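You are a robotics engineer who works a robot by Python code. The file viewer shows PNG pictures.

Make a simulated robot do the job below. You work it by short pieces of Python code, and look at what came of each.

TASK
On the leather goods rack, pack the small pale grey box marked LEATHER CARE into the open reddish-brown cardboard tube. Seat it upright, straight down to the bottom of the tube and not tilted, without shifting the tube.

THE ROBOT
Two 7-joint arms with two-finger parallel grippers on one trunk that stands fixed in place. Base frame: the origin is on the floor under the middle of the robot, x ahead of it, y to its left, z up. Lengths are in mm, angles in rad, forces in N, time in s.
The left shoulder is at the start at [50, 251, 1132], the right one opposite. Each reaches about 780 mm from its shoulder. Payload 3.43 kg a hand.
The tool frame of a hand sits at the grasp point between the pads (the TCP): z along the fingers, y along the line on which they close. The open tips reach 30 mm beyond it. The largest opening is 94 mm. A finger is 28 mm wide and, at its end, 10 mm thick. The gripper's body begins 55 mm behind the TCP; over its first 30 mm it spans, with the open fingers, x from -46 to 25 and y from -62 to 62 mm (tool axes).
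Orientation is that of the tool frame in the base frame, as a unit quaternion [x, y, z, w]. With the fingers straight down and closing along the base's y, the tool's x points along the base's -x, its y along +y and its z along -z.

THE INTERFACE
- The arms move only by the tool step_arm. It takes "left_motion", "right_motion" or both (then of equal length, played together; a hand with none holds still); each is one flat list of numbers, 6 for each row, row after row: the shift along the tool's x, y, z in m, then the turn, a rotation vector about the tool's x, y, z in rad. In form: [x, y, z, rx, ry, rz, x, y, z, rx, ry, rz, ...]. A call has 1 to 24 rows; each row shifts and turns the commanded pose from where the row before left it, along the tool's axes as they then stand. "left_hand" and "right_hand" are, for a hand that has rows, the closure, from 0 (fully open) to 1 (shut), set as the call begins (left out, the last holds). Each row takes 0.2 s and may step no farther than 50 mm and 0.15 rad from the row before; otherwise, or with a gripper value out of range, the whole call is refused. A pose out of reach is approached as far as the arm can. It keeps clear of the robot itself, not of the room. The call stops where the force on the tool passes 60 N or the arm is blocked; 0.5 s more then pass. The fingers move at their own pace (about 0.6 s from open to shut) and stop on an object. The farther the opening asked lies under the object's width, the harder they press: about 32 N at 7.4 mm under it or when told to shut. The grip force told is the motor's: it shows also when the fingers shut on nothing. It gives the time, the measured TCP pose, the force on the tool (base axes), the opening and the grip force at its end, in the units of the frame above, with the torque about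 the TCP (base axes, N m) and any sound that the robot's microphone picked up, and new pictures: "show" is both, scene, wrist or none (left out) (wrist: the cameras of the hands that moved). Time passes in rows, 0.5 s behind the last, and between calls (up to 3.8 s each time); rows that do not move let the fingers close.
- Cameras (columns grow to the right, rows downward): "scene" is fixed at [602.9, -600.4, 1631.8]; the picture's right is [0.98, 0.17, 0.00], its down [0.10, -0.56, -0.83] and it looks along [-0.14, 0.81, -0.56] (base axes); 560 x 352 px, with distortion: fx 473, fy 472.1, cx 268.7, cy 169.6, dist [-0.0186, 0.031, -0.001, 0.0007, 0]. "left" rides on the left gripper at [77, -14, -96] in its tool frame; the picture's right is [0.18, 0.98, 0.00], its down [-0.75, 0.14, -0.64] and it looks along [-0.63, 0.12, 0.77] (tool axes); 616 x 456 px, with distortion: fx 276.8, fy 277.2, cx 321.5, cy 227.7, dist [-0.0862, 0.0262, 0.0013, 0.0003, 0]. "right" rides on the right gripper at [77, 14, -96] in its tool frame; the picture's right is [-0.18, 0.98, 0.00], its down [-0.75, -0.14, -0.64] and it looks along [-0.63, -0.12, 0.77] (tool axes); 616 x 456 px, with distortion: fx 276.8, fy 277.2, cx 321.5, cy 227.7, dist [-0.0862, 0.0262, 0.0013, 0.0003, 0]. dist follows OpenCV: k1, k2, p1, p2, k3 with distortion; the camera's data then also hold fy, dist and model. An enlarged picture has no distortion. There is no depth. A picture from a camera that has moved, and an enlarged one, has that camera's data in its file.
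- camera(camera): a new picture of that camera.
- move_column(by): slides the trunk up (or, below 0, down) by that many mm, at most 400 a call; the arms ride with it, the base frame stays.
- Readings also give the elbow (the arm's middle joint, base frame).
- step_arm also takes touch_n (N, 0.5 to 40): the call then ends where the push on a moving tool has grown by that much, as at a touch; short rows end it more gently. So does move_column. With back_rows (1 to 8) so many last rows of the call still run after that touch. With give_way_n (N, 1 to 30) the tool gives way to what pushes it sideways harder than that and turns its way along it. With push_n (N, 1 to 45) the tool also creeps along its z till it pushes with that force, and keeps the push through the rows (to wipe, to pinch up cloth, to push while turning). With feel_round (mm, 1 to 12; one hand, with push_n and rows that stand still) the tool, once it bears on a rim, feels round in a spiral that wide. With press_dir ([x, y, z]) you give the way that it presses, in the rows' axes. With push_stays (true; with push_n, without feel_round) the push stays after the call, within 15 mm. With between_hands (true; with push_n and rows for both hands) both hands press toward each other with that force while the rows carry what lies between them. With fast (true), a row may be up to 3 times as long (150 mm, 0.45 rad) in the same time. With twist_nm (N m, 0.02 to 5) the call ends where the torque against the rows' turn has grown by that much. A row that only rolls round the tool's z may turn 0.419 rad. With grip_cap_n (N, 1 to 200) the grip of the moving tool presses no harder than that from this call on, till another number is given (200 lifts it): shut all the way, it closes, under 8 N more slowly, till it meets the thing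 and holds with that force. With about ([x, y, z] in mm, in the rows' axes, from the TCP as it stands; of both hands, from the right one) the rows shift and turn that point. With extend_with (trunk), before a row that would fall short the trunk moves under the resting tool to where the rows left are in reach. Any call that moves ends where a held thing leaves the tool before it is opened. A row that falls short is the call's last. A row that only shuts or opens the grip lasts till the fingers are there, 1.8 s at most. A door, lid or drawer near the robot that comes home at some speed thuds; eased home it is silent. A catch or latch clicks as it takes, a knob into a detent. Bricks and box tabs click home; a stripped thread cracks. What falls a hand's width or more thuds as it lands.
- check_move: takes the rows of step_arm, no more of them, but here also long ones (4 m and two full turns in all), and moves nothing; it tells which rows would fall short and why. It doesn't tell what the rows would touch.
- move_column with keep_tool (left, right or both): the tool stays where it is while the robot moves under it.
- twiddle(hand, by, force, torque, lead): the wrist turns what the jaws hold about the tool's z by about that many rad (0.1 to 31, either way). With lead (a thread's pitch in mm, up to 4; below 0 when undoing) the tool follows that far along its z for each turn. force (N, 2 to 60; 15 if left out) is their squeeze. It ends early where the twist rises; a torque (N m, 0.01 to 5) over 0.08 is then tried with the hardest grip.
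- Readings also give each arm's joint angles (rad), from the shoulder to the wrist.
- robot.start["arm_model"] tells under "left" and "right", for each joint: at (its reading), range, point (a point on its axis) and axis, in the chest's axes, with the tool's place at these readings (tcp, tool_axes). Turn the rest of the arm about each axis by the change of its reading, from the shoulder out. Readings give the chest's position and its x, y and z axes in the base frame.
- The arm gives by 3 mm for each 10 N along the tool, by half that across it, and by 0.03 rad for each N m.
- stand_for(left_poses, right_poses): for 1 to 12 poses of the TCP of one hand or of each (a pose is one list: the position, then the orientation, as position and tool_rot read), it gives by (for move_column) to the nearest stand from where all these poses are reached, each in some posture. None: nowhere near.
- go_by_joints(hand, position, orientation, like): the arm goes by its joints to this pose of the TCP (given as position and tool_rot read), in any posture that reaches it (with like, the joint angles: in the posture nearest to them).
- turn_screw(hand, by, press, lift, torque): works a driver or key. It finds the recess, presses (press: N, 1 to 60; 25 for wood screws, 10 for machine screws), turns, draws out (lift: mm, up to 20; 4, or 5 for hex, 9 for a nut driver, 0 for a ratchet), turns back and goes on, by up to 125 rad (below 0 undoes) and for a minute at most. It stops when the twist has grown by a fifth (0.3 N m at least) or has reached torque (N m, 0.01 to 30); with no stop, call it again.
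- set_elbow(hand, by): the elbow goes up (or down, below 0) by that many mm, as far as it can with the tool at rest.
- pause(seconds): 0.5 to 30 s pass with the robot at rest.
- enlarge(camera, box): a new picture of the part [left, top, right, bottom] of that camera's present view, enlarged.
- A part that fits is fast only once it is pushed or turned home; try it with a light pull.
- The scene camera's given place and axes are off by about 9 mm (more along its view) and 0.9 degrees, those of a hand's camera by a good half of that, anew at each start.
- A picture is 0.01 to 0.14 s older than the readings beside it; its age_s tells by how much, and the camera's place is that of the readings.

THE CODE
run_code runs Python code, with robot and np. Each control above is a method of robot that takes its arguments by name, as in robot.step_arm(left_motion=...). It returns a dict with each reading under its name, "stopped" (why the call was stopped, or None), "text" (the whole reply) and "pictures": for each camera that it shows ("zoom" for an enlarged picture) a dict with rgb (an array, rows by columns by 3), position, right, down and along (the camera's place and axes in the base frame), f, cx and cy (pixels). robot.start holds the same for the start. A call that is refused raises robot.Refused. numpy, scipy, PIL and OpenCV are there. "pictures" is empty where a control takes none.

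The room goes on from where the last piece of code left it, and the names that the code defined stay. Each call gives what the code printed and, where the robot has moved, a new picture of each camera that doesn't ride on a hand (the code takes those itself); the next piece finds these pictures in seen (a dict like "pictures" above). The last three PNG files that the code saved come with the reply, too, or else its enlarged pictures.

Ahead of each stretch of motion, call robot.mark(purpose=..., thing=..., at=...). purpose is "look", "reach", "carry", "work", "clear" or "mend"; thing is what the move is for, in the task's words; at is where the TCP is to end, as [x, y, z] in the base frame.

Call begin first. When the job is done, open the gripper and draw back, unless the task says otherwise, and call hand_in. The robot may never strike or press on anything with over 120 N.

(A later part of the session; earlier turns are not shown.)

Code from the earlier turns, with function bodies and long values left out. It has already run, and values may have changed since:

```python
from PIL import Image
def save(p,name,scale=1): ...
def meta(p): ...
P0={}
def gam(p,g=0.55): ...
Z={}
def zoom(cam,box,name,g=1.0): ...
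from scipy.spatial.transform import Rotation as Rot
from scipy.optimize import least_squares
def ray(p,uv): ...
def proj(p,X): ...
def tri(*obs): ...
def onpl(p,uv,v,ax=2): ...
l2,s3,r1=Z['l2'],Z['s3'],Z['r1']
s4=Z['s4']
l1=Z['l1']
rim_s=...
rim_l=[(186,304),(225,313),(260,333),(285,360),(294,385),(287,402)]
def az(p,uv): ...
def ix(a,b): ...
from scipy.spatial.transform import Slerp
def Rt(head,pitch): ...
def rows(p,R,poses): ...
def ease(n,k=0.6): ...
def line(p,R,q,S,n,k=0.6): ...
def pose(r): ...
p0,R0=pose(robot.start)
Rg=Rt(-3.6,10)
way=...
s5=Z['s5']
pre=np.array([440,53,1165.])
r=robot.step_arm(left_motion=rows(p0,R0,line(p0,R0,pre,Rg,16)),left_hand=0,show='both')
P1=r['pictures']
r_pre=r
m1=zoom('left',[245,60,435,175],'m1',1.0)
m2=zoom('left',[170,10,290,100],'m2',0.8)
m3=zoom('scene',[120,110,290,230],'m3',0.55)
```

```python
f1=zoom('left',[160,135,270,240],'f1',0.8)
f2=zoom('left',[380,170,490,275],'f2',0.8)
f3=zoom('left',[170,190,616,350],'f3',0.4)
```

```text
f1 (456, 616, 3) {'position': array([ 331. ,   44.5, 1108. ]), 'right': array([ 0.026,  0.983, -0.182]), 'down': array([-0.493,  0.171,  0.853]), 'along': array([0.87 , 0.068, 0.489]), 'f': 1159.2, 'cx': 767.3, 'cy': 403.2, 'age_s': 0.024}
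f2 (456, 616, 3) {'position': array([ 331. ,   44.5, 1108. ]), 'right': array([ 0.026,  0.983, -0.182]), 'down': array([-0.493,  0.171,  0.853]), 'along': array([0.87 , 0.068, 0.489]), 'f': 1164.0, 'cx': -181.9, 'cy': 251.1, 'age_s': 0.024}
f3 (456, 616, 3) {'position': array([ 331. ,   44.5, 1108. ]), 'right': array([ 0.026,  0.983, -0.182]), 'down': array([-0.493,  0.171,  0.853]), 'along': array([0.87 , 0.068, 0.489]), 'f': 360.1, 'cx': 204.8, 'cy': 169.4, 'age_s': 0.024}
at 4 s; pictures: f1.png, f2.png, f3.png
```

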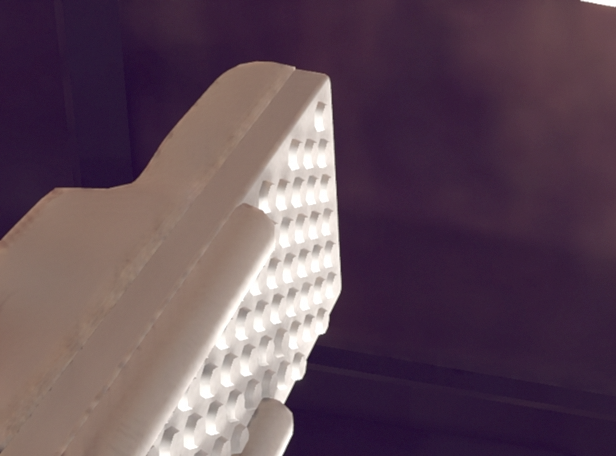

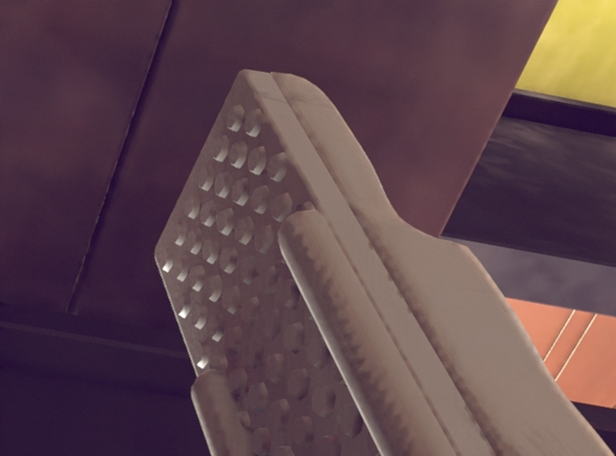

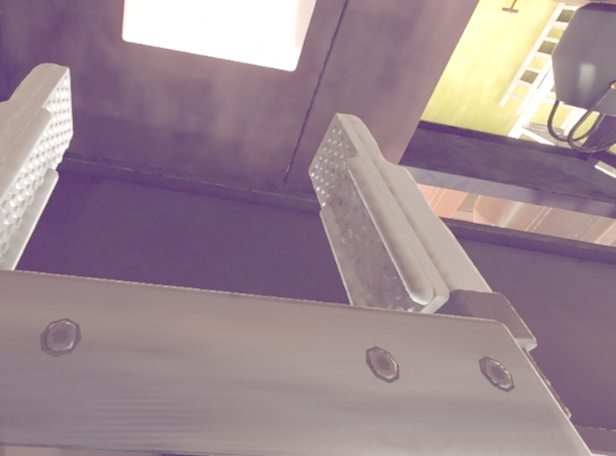

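```python
def adj(p,d):
    q=dict(p);M=np.stack([p['right'],p['down'],p['along']],1)
    M2=M@Rot.from_rotvec(d[3:6]).as_matrix()
    q['position']=np.array(p['position'])+M@d[:3];q['right'],q['down'],q['along']=M2.T;return q
p1,R1=pose(r_pre)
print('cam in tool',R1.inv().apply(m1['position']-p1),R0.inv().apply(l2['position']-p0))
print([R1.inv().apply(m1[k]) for k in('right','down','along')],[R0.inv().apply(l2[k]) for k in('right','down','along')])
names='bx by yaw d w h zs tx ty tr tz fw ft'.split()
def corner(v,sx,sy,top):
    c,s=np.cos(v['yaw']),np.sin(v['yaw']);a,b=sx*v['d']/2,sy*v['w']/2
    return np.array([v['bx']+c*a-s*b,v['by']+s*a+c*b,v['zs']+top*v['h']])
def circ(v,z,r=None,n=720):
    t=np.linspace(0,2*np.pi,n);r=r or v['tr'];return np.stack([v['tx']+r*np.cos(t),v['ty']+r*np.sin(t),np.full(n,z)],1)
def dcurve(p,X,uv):
    U=proj(p,X);i=np.argmin(np.linalg.norm(U[:-1]-uv,axis=1));t=U[i+1]-U[i];t/=np.linalg.norm(t);e=np.array(uv)-U[i];return t[0]*e[1]-t[1]*e[0]
def sil(p,uv,v):
    o,d=az(p,uv);e=np.array([v['tx'],v['ty']])-o;return abs(d[0]*e[1]-d[1]*e[0])-v['tr']
extra=[]
def res(x):
    v=dict(zip(names,x));dl,ds,dr=x[13:19],x[19:25],x[25:31];o=[]
    L2,S3,R1_,M1,M2,S4,L1,F1,F2=adj(l2,dl),adj(s3,ds),adj(r1,dr),adj(m1,dl),adj(m2,dl),adj(s4,ds),adj(l1,dl),adj(f1,dl),adj(f2,dl)
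    for p,uv,c,s in [(L2,(243,34),(-1,-1,0),3),(L2,(467,82),(-1,1,0),3),(L2,(154,246),(-1,-1,1),3),(L2,(436,300),(-1,1,1),3),(L2,(147,371),(1,-1,1),3),(L2,(409,416),(1,1,1),3),
        (S3,(161,55),(-1,-1,1),2),(S3,(299,76),(1,-1,1),2),(S3,(160,297),(-1,-1,0),2),(S3,(289,319),(1,-1,0),2),(S3,(323,185),(1,1,0),4),
        (R1_,(208,93),(-1,1,0),2),(R1_,(367,270),(-1,1,1),2),(M1,(50,273),(-1,-1,1),3),(M1,(462,348),(-1,1,1),3)]:
        o+=list((proj(p,corner(v,*c))[0]-uv)/s)
    for p,uv,c in [(M1,(68,0),(-1,-1)),(M1,(568,0),(-1,1)),(M2,(497,0),(-1,-1))]:
        o.append(dcurve(p,np.linspace(corner(v,*c,0),corner(v,*c,1),20),uv)/3)
    C=circ(v,v['tz']);B=circ(v,v['zs'])
    o+=[dcurve(S4,C,uv)/2 for uv in rim_s]+[dcurve(L1,C,uv)/3 for uv in rim_l]+[dcurve(M2,C,uv)/3 for uv in [(200,320),(330,349),(470,373)]]
    o+=[dcurve(S4,B,uv)/3 for uv in [(143,240),(165,280),(210,311),(260,321)]]+[dcurve(L2,B,uv)/4 for uv in [(57,267),(100,272),(148,290)]]
    o+=[sil(M2,uv,v)/0.8 for uv in [(90,0),(105,285)]]+[sil(L1,(313,330),v)/1.5]
    for p,uv,sx,sy in [(F1,(330,73),1,-1),(F1,(342,292),-1,-1),(F2,(240,68),1,1),(F2,(153,257),-1,1)]:
        o+=list((proj(p,p1+R1.apply([sx*v['fw'],sy*47.1,v['ft']]))[0]-uv)/6)
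    o+=list(dl[:3]/3)+list(dl[3:]/0.006)+list(dr[:3]/3)+list(dr[3:]/0.006)+list(ds[:3]/6)+list(ds[3:]/0.01)+[(v['fw']-14)/1,(v['ft']-30)/1]
    for f in extra:o+=f(v,dl,ds)
    return np.array(o)
x0=np.r_[542,46,-.06,50,80,118,1027,688,-58,59,1127,14,30,np.zeros(18)]
fit=least_squares(res,x0,x_scale='jac');sd=np.sqrt(np.diag(np.linalg.inv(fit.jac.T@fit.jac)))
for n,a,b in zip(names,fit.x,sd):print(n,round(a,3),round(b,3))
print(fit.x[13:].reshape(3,6));print(fit.fun.round(1))
V=dict(zip(names,fit.x))
F3=adj(f3,fit.x[13:19])
for x in (775,790):print([onpl(F3,uv,x,0) for uv in [(70,155),(283,191),(70,172),(283,208),(610,255),(610,272)]])
```

```text
cam in tool [ 75.802 -13.24  -96.289] [ 76.293 -12.7   -96.348]
[array([ 0.184,  0.983, -0.002]), array([-0.754,  0.14 , -0.642]), array([-0.63 ,  0.12 ,  0.767])] [array([0.184, 0.983, 0.002]), array([-0.751,  0.142, -0.645]), array([-0.634,  0.117,  0.764])]
bx 535.703 1.183
by 47.876 0.458
yaw -0.061 0.008
d 49.896 0.637
w 79.694 0.654
h 118.352 0.902
zs 1026.073 1.202
tx 689.699 1.63
ty -53.059 0.926
tr 60.082 0.464
tz 1126.544 0.869
fw 13.95 0.376
ft 29.491 0.829
[[ 0.614 -3.555 11.525  0.01  -0.003 -0.001]
 [ 4.172 -2.856 -4.375 -0.    -0.006 -0.   ]
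 [ 0.076  2.428 -0.844 -0.004  0.     0.002]]
[-0.1 -0.3  0.5 -0.3 -0.4  0.4 -0.3 -0.   0.1  0.2 -0.1  0.2  0.1  0.1
  0.6  0.1 -0.5  0.1 -0.9  0.2 -0.2 -0.7 -0.3  0.1  0.2  0.2 -0.1 -0.3
  0.  -0.2  0.2 -0.1  0.3  0.1  0.7  0.4 -0.   0.2 -0.1 -0.6 -0.5  0.5
  0.2 -0.   0.6  0.2 -0.8 -0.5 -0.4 -1.1 -1.4  0.   0.6  0.3 -0.1  0.5
 -0.2  0.2  0.4 -0.3  0.3  0.4  0.2 -0.4 -0.   0.9  0.3  0.3  0.4  0.4
 -0.2 -0.2 -0.6 -0.4  0.2 -1.2  3.8  1.6 -0.6 -0.1  0.   0.8 -0.3 -0.7
  0.   0.3  0.7 -0.5 -0.7 -0.  -0.6 -0.  -0.  -0.5]
[array([ 775.   , -107.454, 1362.47 ]), array([ 775.   ,  190.784, 1360.878]), array([ 775.  , -107.43, 1389.52]), array([ 775.   ,  199.04 , 1388.906]), array([ 775.   ,  705.748, 1373.223]), array([ 775.   ,  729.962, 1403.797])]
[array([ 790.   , -112.755, 1371.215]), array([ 790.   ,  195.834, 1369.568]), array([ 790.   , -112.729, 1399.204]), array([ 790.   ,  204.376, 1398.569]), array([ 790.   ,  728.67 , 1382.341]), array([ 790.   ,  753.725, 1413.976])]
at 4 s; pictures: none, as the robot has not moved
```

```python
for p,uv,sy in [(f1,(330,73),-1),(f1,(342,292),-1),(f2,(240,68),1),(f2,(153,257),1)]:
    o,d=ray(p,uv);o=R1.inv().apply(o-p1);d=R1.inv().apply(d)
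    print([o+d*(sy*g-o[1])/d[1] for g in (47.1,49,50.5)])
n=len(fit.fun)
def res2(x):
    o=res(x);o[n-28:n-20]*=0.01;return o
fit2=least_squares(res2,x0,x_scale='jac');sd=np.sqrt(np.diag(np.linalg.inv(fit2.jac.T@fit2.jac)))
for nn,a,b in zip(names,fit2.x,sd):print(nn,round(a,3),round(b,3))
print(fit2.x[13:].reshape(3,6),fit2.cost,fit.cost)
```

```text
[array([ 19.248, -47.1  ,  14.556]), array([ 16.075, -49.   ,  20.776]), array([ 13.569, -50.5  ,  25.687])]
[array([ -7.653, -47.1  ,  14.357]), array([-12.336, -49.   ,  20.565]), array([-16.033, -50.5  ,  25.467])]
[array([16.731, 47.1  , 18.838]), array([14.871, 49.   , 22.464]), array([13.402, 50.5  , 25.326])]
[array([-11.062,  47.1  ,  17.77 ]), array([-13.797,  49.   ,  21.362]), array([-15.956,  50.5  ,  24.197])]
bx 535.993 1.22
by 48.572 2.51
yaw -0.061 0.008
d 50.399 0.694
w 80.81 0.86
h 119.623 1.118
zs 1022.083 2.635
tx 691.12 1.855
ty -53.067 2.49
tr 60.46 0.523
tz 1123.504 1.954
fw 14.0 1.0
ft 30.0 1.0
[[ 1.245 -4.967  8.04   0.01  -0.     0.   ]
 [ 4.345 -2.558 -7.888 -0.002 -0.006 -0.   ]
 [-0.215  1.256 -0.947 -0.002 -0.001  0.   ]] 15.23430872969637 17.634669865570263
at 4 s; pictures: none, as the robot has not moved
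```

```python
from PIL import ImageDraw
Lc=adj(P1['left'],fit.x[13:19])
im=Image.fromarray(gam(P1['left'],0.42)['rgb']).resize((1232,912),Image.LANCZOS);D=ImageDraw.Draw(im)
for z,col in [(1385,'cyan'),(1360,'lime'),(1335,'red')]:
    for x in (485,510):
        for u in proj(Lc,[[x,y,z] for y in range(-220,420,20)])*2+0.5: D.ellipse([u[0]-1.5,u[1]-1.5,u[0]+1.5,u[1]+1.5],fill=col)
im.save('b.png')
g=zoom('left',[520,300,616,456],'g',0.4)
M3=adj(m3,fit.x[19:25])
for uv in [(252,70),(233,95),(290,112),(231,123)]:
    o,d=ray(M3,uv);o=R1.inv().apply(o-p1);d=R1.inv().apply(d)
    print(uv,[o+d*(yy-o[1])/d[1] for yy in (-20,0,20)])
S0=adj(P0['scene'],fit.x[19:25])
print([onpl(S0,uv,-158,1) for uv in [(127.5,155),(124,137),(101,143)]])
```

```text
g (456, 616, 3) {'position': array([ 331. ,   44.5, 1108. ]), 'right': array([ 0.026,  0.983, -0.182]), 'down': array([-0.493,  0.171,  0.853]), 'along': array([0.87 , 0.068, 0.489]), 'f': 747.5, 'cx': -322.6, 'cy': -203.2, 'age_s': 0.024}
(252, 70) [array([-70.222, -20.   , -83.447]), array([-56.447,   0.   , -90.1  ]), array([-42.673,  20.   , -96.753])]
(233, 95) [array([-49.982, -20.   , -93.405]), array([ -35.557,    0.   , -100.378]), array([ -21.132,   20.   , -107.352])]
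(290, 112) [array([-49.418, -20.   , -58.896]), array([-34.975,   0.   , -64.76 ]), array([-20.532,  20.   , -70.623])]
(231, 123) [array([-30.352, -20.   , -93.291]), array([ -15.296,    0.   , -100.261]), array([  -0.239,   20.   , -107.231])]
[array([ 351.751, -158.   , 1328.967]), array([ 351.966, -158.   , 1354.257]), array([ 320.118, -158.   , 1342.624])]
at 4 s; pictures: b.png, g.png
```

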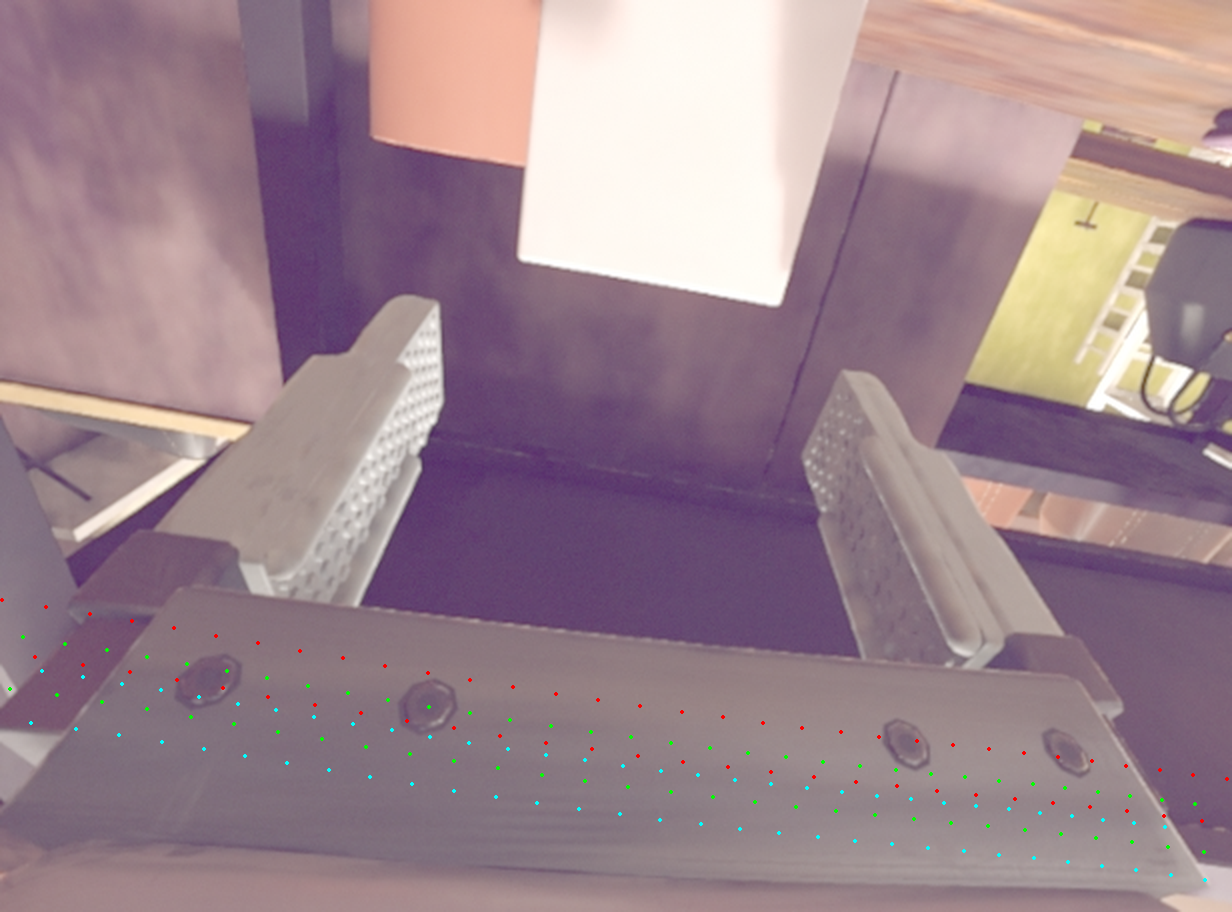

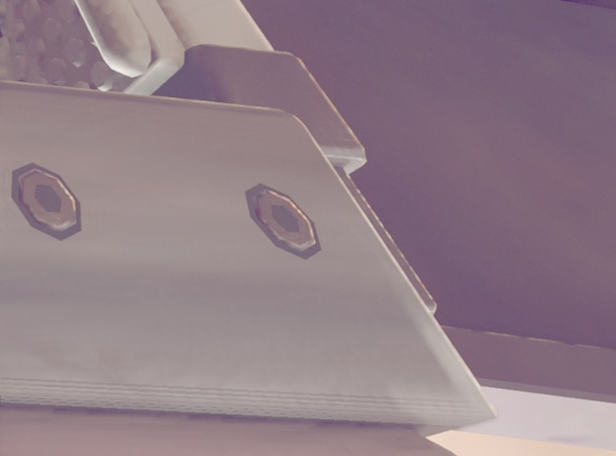

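```python
Rg2=Rt(-3.5,8);gp=np.array([535,48.7,1145.5])
sl=Slerp([0,1],Rot.concatenate([Rg,Rg2]))
way=[]
for s in ease(9,0.8):
    u=1-(1-min(1,s/0.8))**2
    q=pre+(gp-pre)*s;q[2]=pre[2]+(gp[2]-pre[2])*u;way.append((q,sl(u)))
robot.mark(purpose='reach',thing='pale grey LEATHER CARE box',at=gp.tolist())
r=robot.step_arm(left_motion=rows(pre,Rg,way),show='both');r_g=r
print(r['text'])
P2=r['pictures'];save(gam(P2['left'],0.8),'a.png',2)
s7=zoom('scene',[250,140,350,266],'s7',0.55)
```

```text
clock: 5.8
left_position: [533.4, 46.8, 1146.9]
left_tool_rot: [0.023, 0.755, -0.018, 0.656]
left_ft_force: [-0.7, -0.7, -0.3]
left_ft_torque: [0.0, 0.0, 0.0]
left_grip_width: 94.2
left_grasp_force: 0.0
left_joint angles: [2.382, 0.147, -2.264, 1.976, -2.531, 1.21, -0.922]
left_elbow: [262.3, 280.0, 1339.8]
right_position: [301.9, -158.2, 1251.7]
right_tool_rot: [0.0, 1.0, 0.0, 0.0]
right_ft_force: [-0.5, -0.1, 0.5]
right_ft_torque: [0.0, 0.03, -0.04]
right_grip_width: 94.2
right_grasp_force: 0.0
right_joint angles: [2.313, 0.607, -1.379, 1.728, 2.34, -2.011, 1.363]
right_elbow: [233.7, -404.8, 1309.4]
left joints allow a turn about the tool's z of: [2.443, -4.538]
trunk travel left (down, up): [-348.0, 84.0]
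chest position: [0.3, -0.1, 1132.7]
chest axes: [[1.0, 0.0, 0.0], [0.0, 1.0, 0.0], [0.0, 0.0, 1.0]]
s7 (350, 560, 3) {'position': array([ 602.9, -600.4, 1631.8]), 'right': array([0.985, 0.174, 0.   ]), 'down': array([ 0.098, -0.556, -0.826]), 'along': array([-0.144,  0.813, -0.564]), 'f': 1310.3, 'cx': 193.1, 'cy': 82.0, 'age_s': 0.019}
at 6 s; pictures: scene, a.png, s7.png
```

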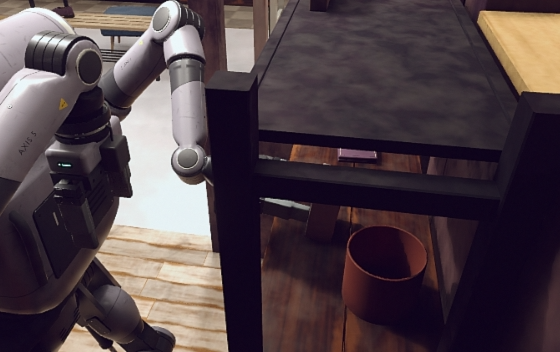

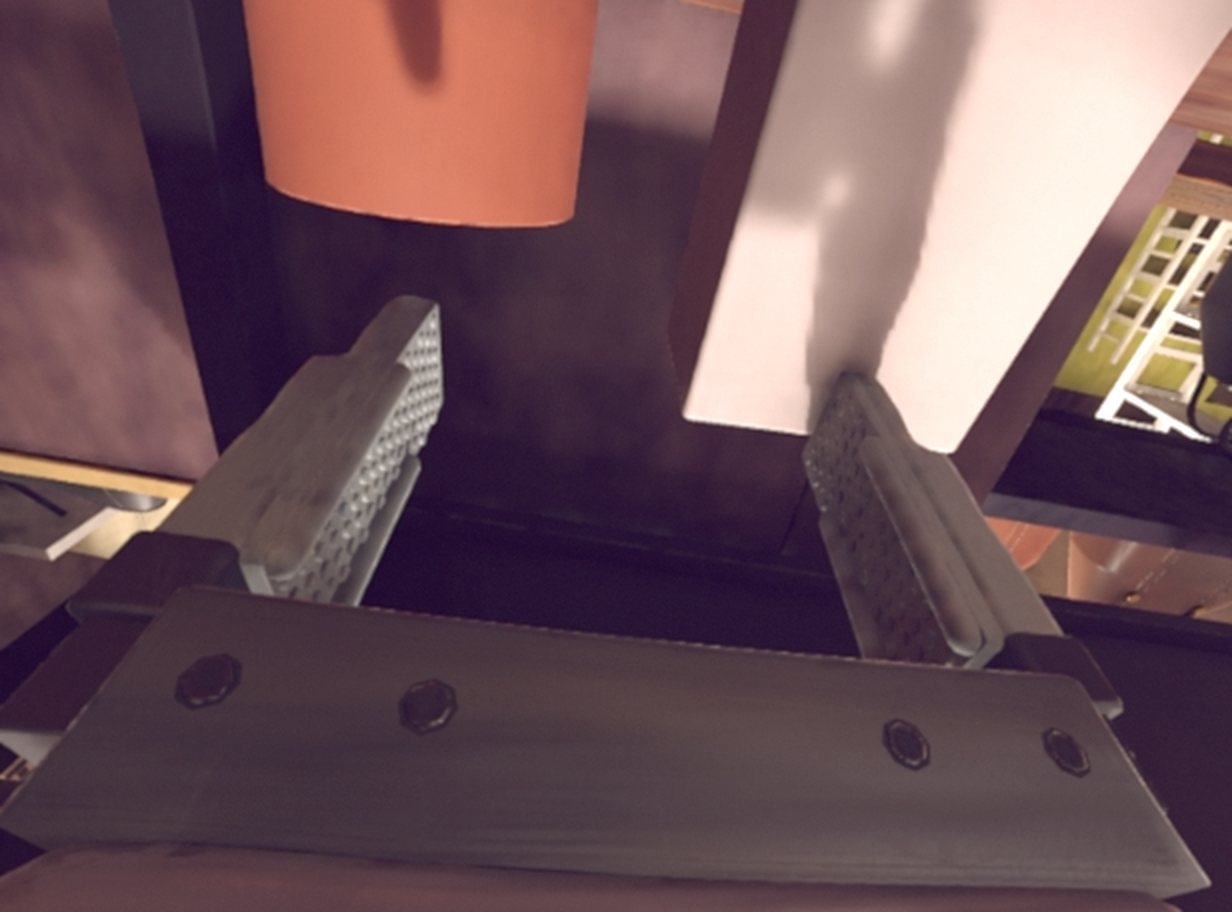

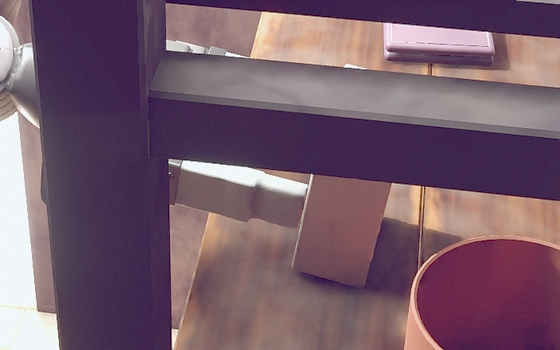

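```python
s8=zoom('scene',[285,185,379,250],'s8',0.5)
n1=zoom('left',[320,120,520,260],'n1',0.7)
n2=zoom('left',[115,10,315,130],'n2',0.8)
```

```text
s8 (350, 560, 3) {'position': array([ 602.9, -600.4, 1631.8]), 'right': array([0.985, 0.174, 0.   ]), 'down': array([ 0.098, -0.556, -0.826]), 'along': array([-0.144,  0.813, -0.564]), 'f': 2534.8, 'cx': -59.8, 'cy': -82.7, 'age_s': 0.019}
n1 (456, 616, 3) {'position': array([ 427.6,   39.7, 1083.2]), 'right': array([ 0.03 ,  0.983, -0.179]), 'down': array([-0.522,  0.168,  0.836]), 'along': array([0.852, 0.068, 0.518]), 'f': 810.3, 'cx': 4.4, 'cy': 345.0, 'age_s': 0.029}
n2 (456, 616, 3) {'position': array([ 427.6,   39.7, 1083.2]), 'right': array([ 0.03 ,  0.983, -0.179]), 'down': array([-0.522,  0.168,  0.836]), 'along': array([0.852, 0.068, 0.518]), 'f': 789.9, 'cx': 634.8, 'cy': 703.3, 'age_s': 0.029}
at 6 s; pictures: s8.png, n1.png, n2.png
```

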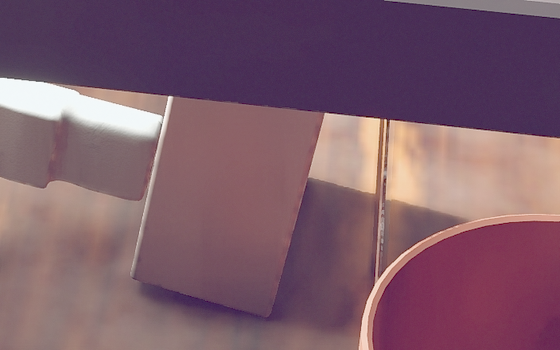

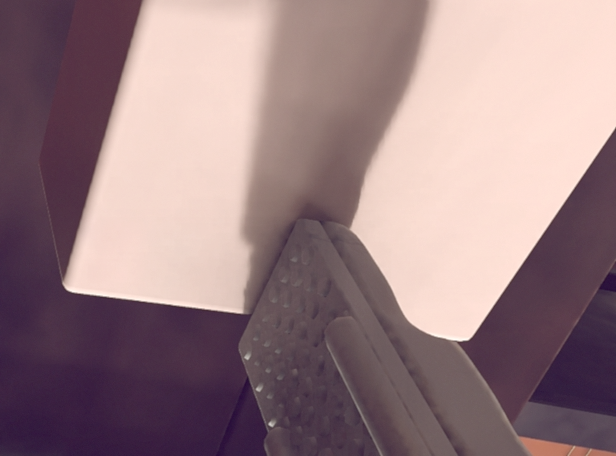

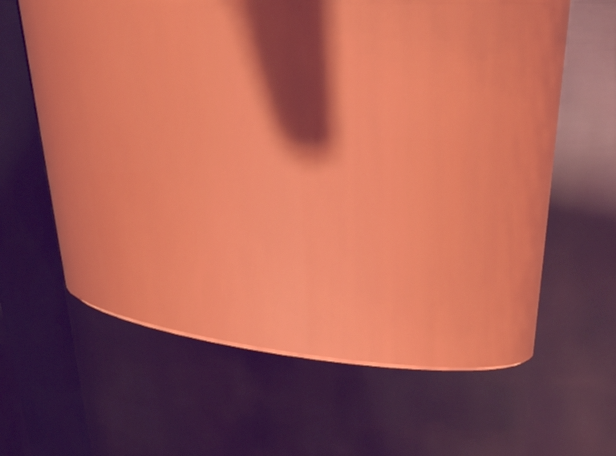

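```python
def ex1(v,dl,ds):
    N2=adj(n2,dl);C=circ(v,v['tz'])
    return [sil(N2,uv,v)/0.6 for uv in [(19,0),(66,287),(570,0),(533,355)]]+[dcurve(N2,C,uv)/2 for uv in [(150,327),(300,358),(450,371)]]
extra=[ex1]
fit=least_squares(res,fit.x,x_scale='jac');V=dict(zip(names,fit.x));print({k:round(a,2) for k,a in V.items()},fit.x[13:].reshape(3,6),fit.fun[-7:])
dl,ds=fit.x[13:19],fit.x[19:25]
def bc(x,sx,sy,t): return x[:3]+Rot.from_euler('ZYX',x[3:6]).apply([sx*V['d']/2,sy*V['w']/2,t*V['h']])
N1,S8=adj(n1,dl),adj(s8,ds)
def rb(x):
    o=[]
    for p,uv,c in [(N1,(62,290),(-1,-1,1)),(N1,(468,342),(-1,1,1)),(N1,(39,160),(1,-1,1)),(S8,(130,278),(-1,-1,0)),(S8,(270,318),(1,-1,0))]:
        o+=list(proj(p,bc(x,*c))[0]-uv)
    for p,uv,c in [(N1,(141,0),(-1,-1)),(N1,(615,128),(-1,1)),(N1,(74,0),(1,-1)),(S8,(168,97),(-1,-1)),(S8,(322,113),(1,-1))]:
        o.append(dcurve(p,np.linspace(bc(x,*c,0),bc(x,*c,1),20),uv))
    return o
fb=least_squares(rb,[580,90,1027,0,0,0],x_scale='jac');print(fb.x[:3],np.degrees(fb.x[3:]),fb.fun)
for c in [(-1,-1,0),(1,-1,0),(1,1,0),(-1,1,0),(-1,-1,1),(-1,1,1)]:print(c,bc(fb.x,*c))
p2,R2=pose(r_g);print(p2+R2.apply([14,52,30]))
```

```text
{'bx': np.float64(534.56), 'by': np.float64(47.84), 'yaw': np.float64(-0.06), 'd': np.float64(49.96), 'w': np.float64(79.56), 'h': np.float64(118.99), 'zs': np.float64(1024.97), 'tx': np.float64(689.18), 'ty': np.float64(-53.01), 'tr': np.float64(60.55), 'tz': np.float64(1125.29), 'fw': np.float64(13.94), 'ft': np.float64(29.27)} [[ 0.553 -2.649 11.267  0.015 -0.003 -0.001]
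 [ 2.55  -2.37  -7.108  0.    -0.005  0.001]
 [-0.173  1.813 -1.29  -0.003 -0.     0.001]] [0.3   0.608 0.199 0.512 1.061 0.377 0.493]
[ 580.436   96.323 1027.425] [-6.111  6.891  0.134] [-0.717 -0.648 -0.738  0.873 -1.158  2.055 -0.391  3.    -1.725  2.88
  2.047 -0.014  1.746 -1.443 -1.361]
(-1, -1, 0) [ 551.533   59.411 1030.33 ]
(1, -1, 0) [ 600.847   54.131 1024.336]
(1, 1, 0) [ 609.339  133.236 1024.521]
(-1, 1, 0) [ 560.024  138.516 1030.515]
(-1, -1, 1) [ 565.698   57.614 1148.464]
(-1, 1, 1) [ 574.19   136.719 1148.649]
[ 564.136   97.148 1129.001]
at 6 s; pictures: none, as the robot has not moved
```

```python
Rg3=Rt(-6.1,8)
sl=Slerp([0,1],Rot.concatenate([R2,Rg3]))
pre2=np.array([506,104.3,1145.5])
way=[(p2+np.array([-d,0,0]),R2) for d in (2,5,8.5,12,15.5,19.5)]
a=way[-1][0]
for s in ease(6,0.9):
    q=a+(pre2-a)*s;q[0]=a[0]+(pre2[0]-a[0])*min(1,s**0.35*1.1);way.append((q,sl(min(s,1))))
robot.mark(purpose='mend',thing='pale grey LEATHER CARE box',at=pre2.tolist())
r=robot.step_arm(left_motion=rows(p2,R2,way),show='both');r_3=r
print(r['text'])
P3=r['pictures'];save(gam(P3['left'],0.8),'a.png',2)
s9=zoom('scene',[285,185,379,250],'s9',0.5)
n3=zoom('left',[210,100,450,240],'n3',1.0)
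```

```text
clock: 8.7
left_position: [506.9, 104.1, 1144.0]
left_tool_rot: [0.038, 0.753, -0.037, 0.656]
left_ft_force: [-0.3, 0.2, 0.3]
left_ft_torque: [0.01, 0.04, -0.03]
left_grip_width: 94.2
left_grasp_force: 0.1
left_joint angles: [2.412, 0.396, -2.302, 2.203, -2.693, 1.21, -0.937]
left_elbow: [247.2, 350.7, 1330.3]
right_position: [301.9, -158.3, 1251.7]
right_tool_rot: [0.0, 1.0, 0.0, 0.0]
right_ft_force: [-0.3, 0.1, -0.6]
right_ft_torque: [-0.02, 0.0, 0.0]
right_grip_width: 94.2
right_grasp_force: 0.0
right_joint angles: [2.313, 0.607, -1.379, 1.728, 2.34, -2.011, 1.363]
right_elbow: [233.7, -404.8, 1309.4]
left joints allow a turn about the tool's z of: [2.443, -4.538]
trunk travel left (down, up): [-348.0, 84.0]
chest position: [0.3, -0.2, 1132.7]
chest axes: [[1.0, 0.0, 0.0], [0.0, 1.0, 0.0001], [0.0, -0.0001, 1.0]]
s9 (350, 560, 3) {'position': array([ 602.9, -600.4, 1631.8]), 'right': array([0.985, 0.174, 0.   ]), 'down': array([ 0.098, -0.556, -0.826]), 'along': array([-0.144,  0.813, -0.564]), 'f': 2534.8, 'cx': -59.8, 'cy': -82.7, 'age_s': 0.029}
n3 (456, 616, 3) {'position': array([ 399.8,  102.4, 1081.6]), 'right': array([ 0.081,  0.979, -0.188]), 'down': array([-0.514,  0.203,  0.834]), 'along': array([0.854, 0.029, 0.519]), 'f': 686.6, 'cx': 285.7, 'cy': 376.4, 'age_s': 0.039}
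at 9 s; pictures: scene, a.png, s9.png, n3.png
```

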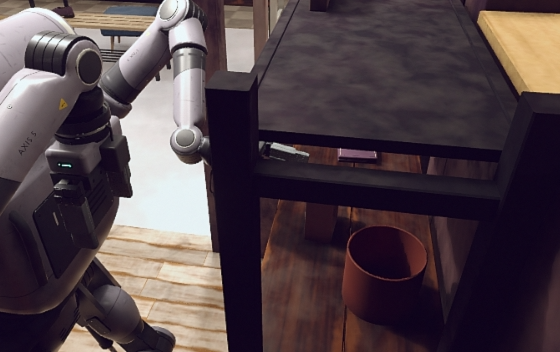

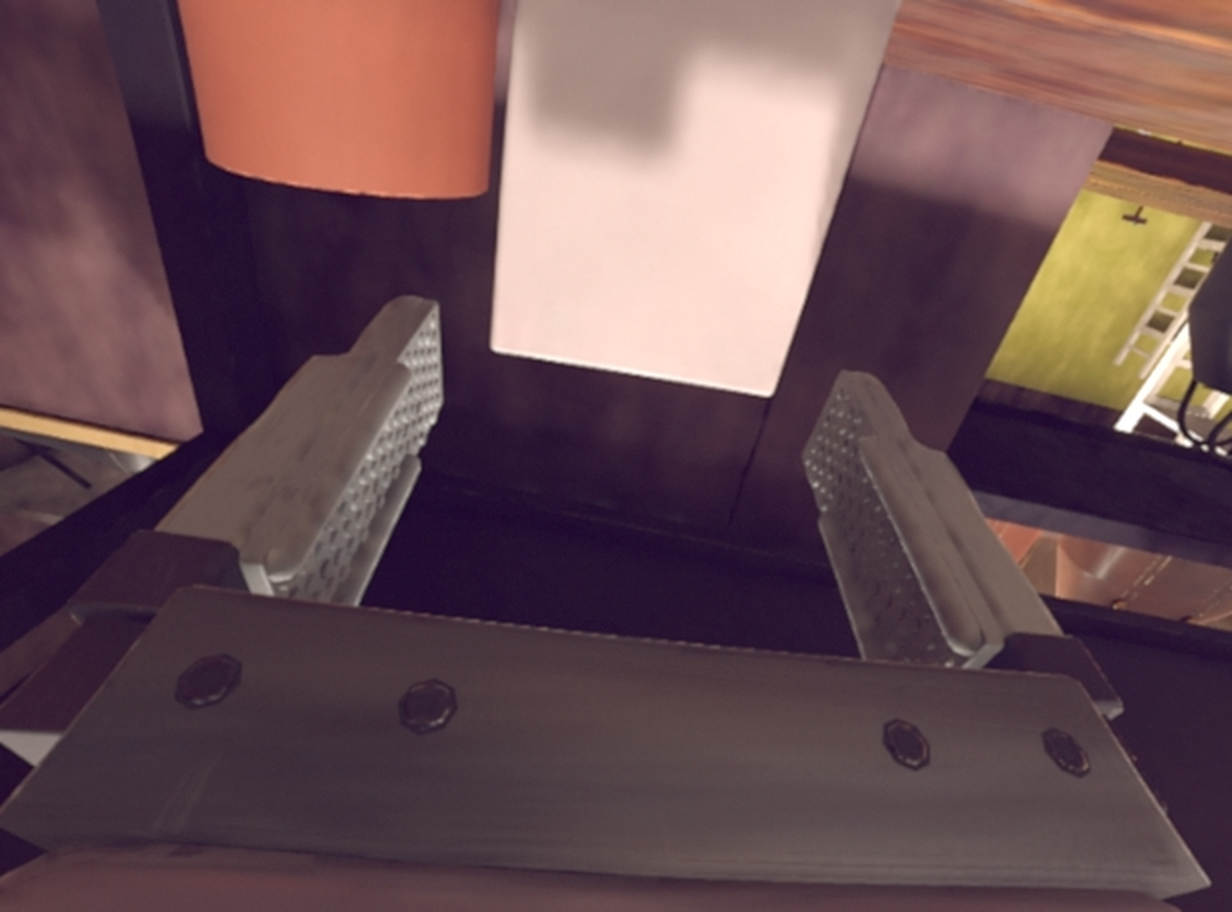

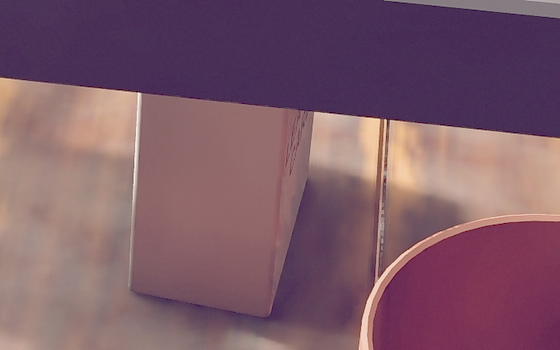

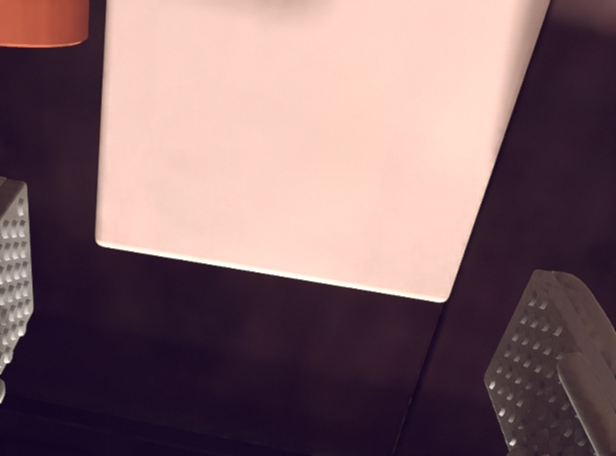

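```python
N3,S9=adj(n3,dl),adj(s9,ds)
def rb(x):
    x=np.r_[x,0,0];o=[]
    for p,uv,c in [(N3,(95,245),(-1,-1,1)),(N3,(447,303),(-1,1,1)),(S9,(128,291),(-1,-1,0)),(S9,(270,318),(1,-1,0)),(S9,(309,177),(1,1,0))]:
        o+=list(proj(p,bc(x,*c))[0]-uv)
    for p,uv,c in [(N3,(106,0),(-1,-1)),(N3,(551,0),(-1,1))]:
        o.append(dcurve(p,np.linspace(bc(x,*c,0),bc(x,*c,1),20),uv))
    return o
fb=least_squares(rb,[580,90,1027,0],x_scale='jac');print(fb.x[:3],np.degrees(fb.x[3:]),fb.fun)
p3,R3=pose(r_3);xb=np.r_[fb.x,0,0]
for c in [(-1,-1,1),(-1,1,1),(1,-1,1),(1,1,1)]:print(c,bc(xb,*c),R3.inv().apply(bc(xb,*c)-p3))
print('cam in tool',R3.inv().apply(n3['position']-p3))
L3=adj(P3['left'],dl)
print([sil(L3,uv,V) for uv in [(103,78),(243.5,93),(250,0)]],[dcurve(L3,circ(V,V['tz']),uv) for uv in [(200,98.5)]])
```

```text
[ 580.064   96.796 1025.459] [-6.196] [ 1.422 -1.508 -2.323 -0.444 -0.428 -0.92  -2.118 -0.412 -2.508 -1.765
  2.973 -2.92 ]
(-1, -1, 1) [ 550.937   59.944 1144.453] [ -6.847 -39.253  47.975]
(-1, 1, 1) [ 559.524  139.039 1144.453] [-7.333 40.305 48.083]
(1, -1, 1) [ 600.603   54.552 1144.453] [-13.677 -39.362  97.463]
(1, 1, 1) [ 609.19   133.647 1144.453] [-14.163  40.196  97.571]
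cam in tool [ 76.425 -12.651 -96.779]
[np.float64(1.3077499795710992), np.float64(-0.7333812877893706), np.float64(-0.3131095580387182)] [np.float64(-0.93538211647197)]
at 9 s; pictures: none, as the robot has not moved
```

```python
gp=np.array([579,96.9,1145.8]);Rg3=Rt(-6.2,8)
robot.mark(purpose='reach',thing='pale grey LEATHER CARE box',at=gp.tolist())
r=robot.step_arm(left_motion=rows(p3,R3,line(p3,R3,gp,Rg3,7,0.8)),show='both');r_4=r
print(r['text'])
P4=r['pictures'];save(gam(P4['left'],0.8),'a.png',2);print(meta(P4['left']))
```

```text
clock: 10.3
left_position: [579.0, 100.4, 1147.4]
left_tool_rot: [0.043, 0.753, -0.036, 0.655]
left_ft_force: [0.0, 0.8, 0.6]
left_ft_torque: [0.03, -0.03, -0.02]
left_grip_width: 94.2
left_grasp_force: 0.1
left_joint angles: [2.276, 0.386, -2.267, 1.92, -2.73, 1.042, -1.061]
left_elbow: [273.7, 347.0, 1304.0]
right_position: [302.0, -158.3, 1251.6]
right_tool_rot: [0.0, 1.0, 0.0, 0.0]
right_ft_force: [0.1, -0.9, 0.1]
right_ft_torque: [0.02, -0.02, -0.03]
right_grip_width: 94.2
right_grasp_force: 0.1
right_joint angles: [2.313, 0.606, -1.379, 1.726, 2.34, -2.011, 1.363]
right_elbow: [238.5, -407.6, 1306.6]
left joints allow a turn about the tool's z of: [2.269, -4.538]
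trunk travel left (down, up): [-348.0, 84.0]
chest position: [0.4, -0.1, 1132.2]
chest axes: [[1.0, 0.0, -0.0001], [0.0, 1.0, 0.0], [0.0001, 0.0, 1.0]]
{'position': array([ 472.3,   97.3, 1083.7]), 'right': array([ 0.085,  0.98 , -0.182]), 'down': array([-0.512,  0.199,  0.836]), 'along': array([0.855, 0.022, 0.518]), 'f': 276.8, 'cx': 321.5, 'cy': 227.7, 'fy': 277.2, 'dist': array([-0.086,  0.026,  0.001,  0.   ,  0.   ]), 'model': 'radial', 'age_s': 0.018}
at 10 s; pictures: scene, a.png
```

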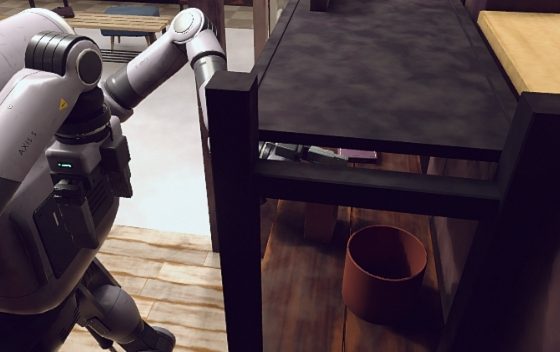

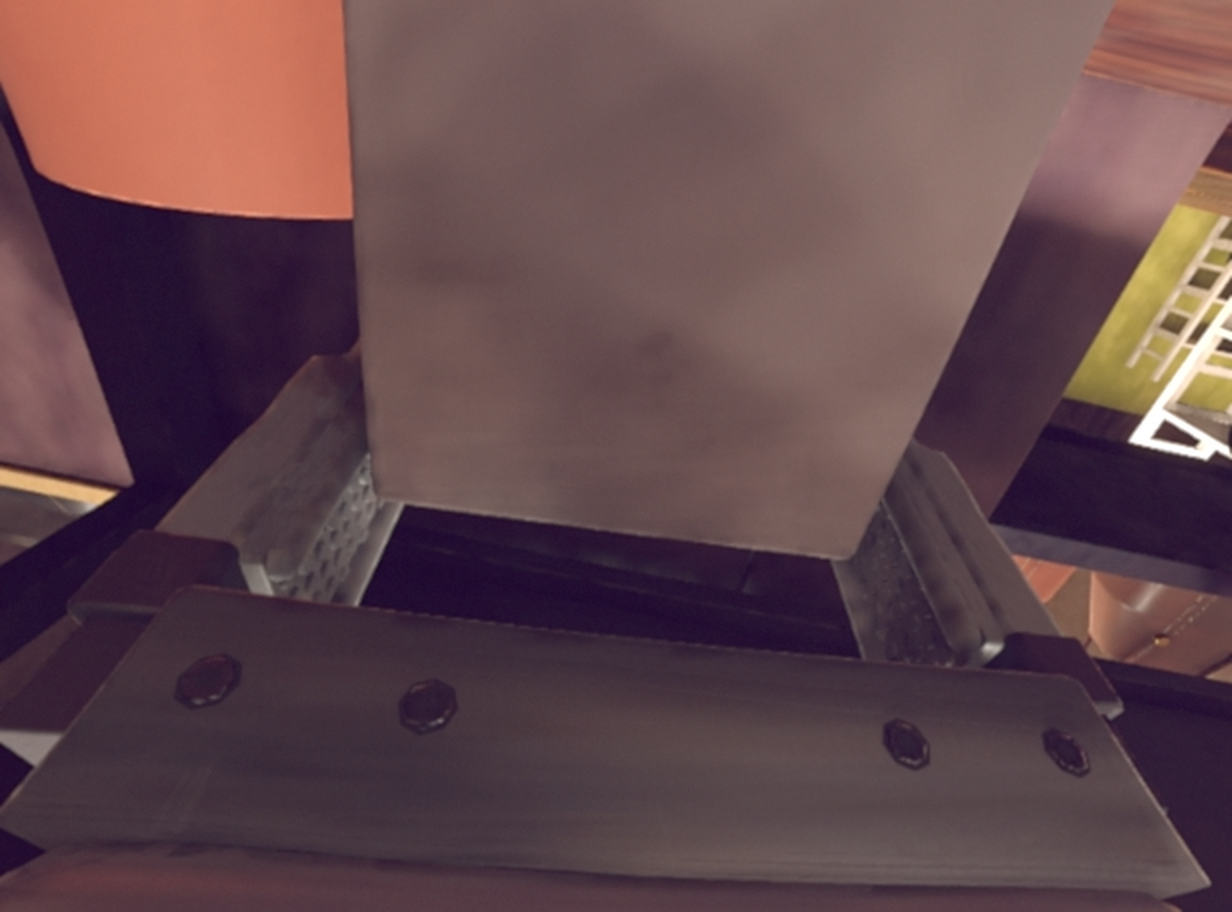

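```python
p4,R4=pose(r_4);L4=adj(P4['left'],dl)
def rb4(x):
    x=np.r_[x,fb.x[3],0,0];o=[]
    for p,uv,c in [(L4,(187.5,249),(-1,-1,1)),(L4,(425.5,279.5),(-1,1,1))]:
        o+=list(proj(p,bc(x,*c))[0]-uv)
    for p,uv,c in [(L4,(171.5,0),(-1,-1)),(L4,(557,0),(-1,1))]:
        o.append(dcurve(p,np.linspace(bc(x,*c,0.3),bc(x,*c,1),40),uv))
    return o
f4=least_squares(rb4,fb.x[:3]);print(f4.x,f4.fun)
x4=np.r_[f4.x,fb.x[3],0,0]
for c in [(-1,-1,1),(-1,1,1),(1,-1,1),(1,1,1)]:print(c,R4.inv().apply(bc(x4,*c)-p4))
print([sil(L4,uv,V) for uv in [(16,83)]],[dcurve(L4,circ(V,V['tz']),uv) for uv in [(150,109)]])
print(R4.as_matrix())
for h in(-20,-30):
    way=[([579,97,1265],Rg3),([689,-53,1265],Rt(h,8)),([689,-53,1146],Rt(h,8)),([450,50,1220],Rt(-15,8))]
    print(robot.check_move(left_motion=rows(p4,R4,way))['text'])
```

```text
[ 579.362   95.537 1024.726] [-0.586 -0.726 -0.643  0.6    0.451  0.355]
(-1, -1, 1) [  6.866 -44.681 -23.183]
(-1, 1, 1) [  7.078  34.878 -23.483]
(1, -1, 1) [ -0.06  -44.476  26.292]
(1, 1, 1) [ 0.152 35.083 25.992]
[np.float64(2.637200488482179)] [np.float64(-0.24456618123216106)]
[[-0.138  0.112  0.984]
 [ 0.018  0.994 -0.111]
 [-0.99   0.002 -0.139]]
every row is in reach
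every row is in reach
at 10 s; pictures: scene
```

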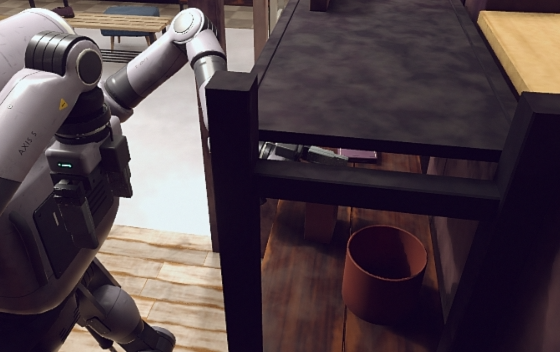

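```python
g5=p4+R4.apply([0,-4.3,0])+np.array([0,0,-2.0])
robot.mark(purpose='reach',thing='pale grey LEATHER CARE box',at=g5.tolist())
r=robot.step_arm(left_motion=rows(p4,R4,[(g5,R4)]*7),left_hand=1,grip_cap_n=20,show='both');r_5=r
print(r['text'])
P5=r['pictures'];save(gam(P5['left'],0.7),'a.png',2);print(meta(P5['left']))
t1=zoom('scene',[340,220,434,290],'t1',0.4)
```

```text
clock: 11.8
left_position: [578.5, 96.4, 1144.6]
left_tool_rot: [0.043, 0.753, -0.036, 0.656]
left_ft_force: [0.4, 0.7, 0.7]
left_mean force: [0.19, 0.21, 0.07]
left_ft_torque: [-0.02, 0.02, -0.02]
left_grip_width: 82.6
left_grasp_force: 18.2
left_joint angles: [2.267, 0.372, -2.262, 1.916, -2.73, 1.052, -1.056]
left_elbow: [275.4, 344.5, 1300.6]
right_position: [302.0, -158.3, 1251.6]
right_tool_rot: [0.0, 1.0, 0.0, 0.0]
right_ft_force: [0.3, 0.5, 0.2]
right_mean force: [-0.03, -0.18, 0.04]
right_ft_torque: [0.05, 0.02, 0.01]
right_grip_width: 94.2
right_grasp_force: 0.1
right_joint angles: [2.313, 0.607, -1.379, 1.726, 2.34, -2.011, 1.363]
right_elbow: [238.5, -407.6, 1306.6]
left joints allow a turn about the tool's z of: [2.269, -4.538]
trunk travel left (down, up): [-348.0, 84.0]
chest position: [0.3, -0.1, 1132.2]
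chest axes: [[1.0, 0.0, 0.0], [0.0, 1.0, 0.0], [0.0, 0.0, 1.0]]
{'position': array([ 472.4,   93.5, 1080.9]), 'right': array([ 0.087,  0.98 , -0.18 ]), 'down': array([-0.513,  0.199,  0.835]), 'along': array([0.854, 0.02 , 0.52 ]), 'f': 276.8, 'cx': 321.5, 'cy': 227.7, 'fy': 277.2, 'dist': array([-0.086,  0.026,  0.001,  0.   ,  0.   ]), 'model': 'radial', 'age_s': 0.015}
t1 (350, 560, 3) {'position': array([ 602.9, -600.4, 1631.8]), 'right': array([0.985, 0.174, 0.   ]), 'down': array([ 0.098, -0.556, -0.826]), 'along': array([-0.144,  0.813, -0.564]), 'f': 2351.0, 'cx': -309.0, 'cy': -251.5, 'age_s': 0.038}
at 12 s; pictures: scene, a.png, t1.png
```

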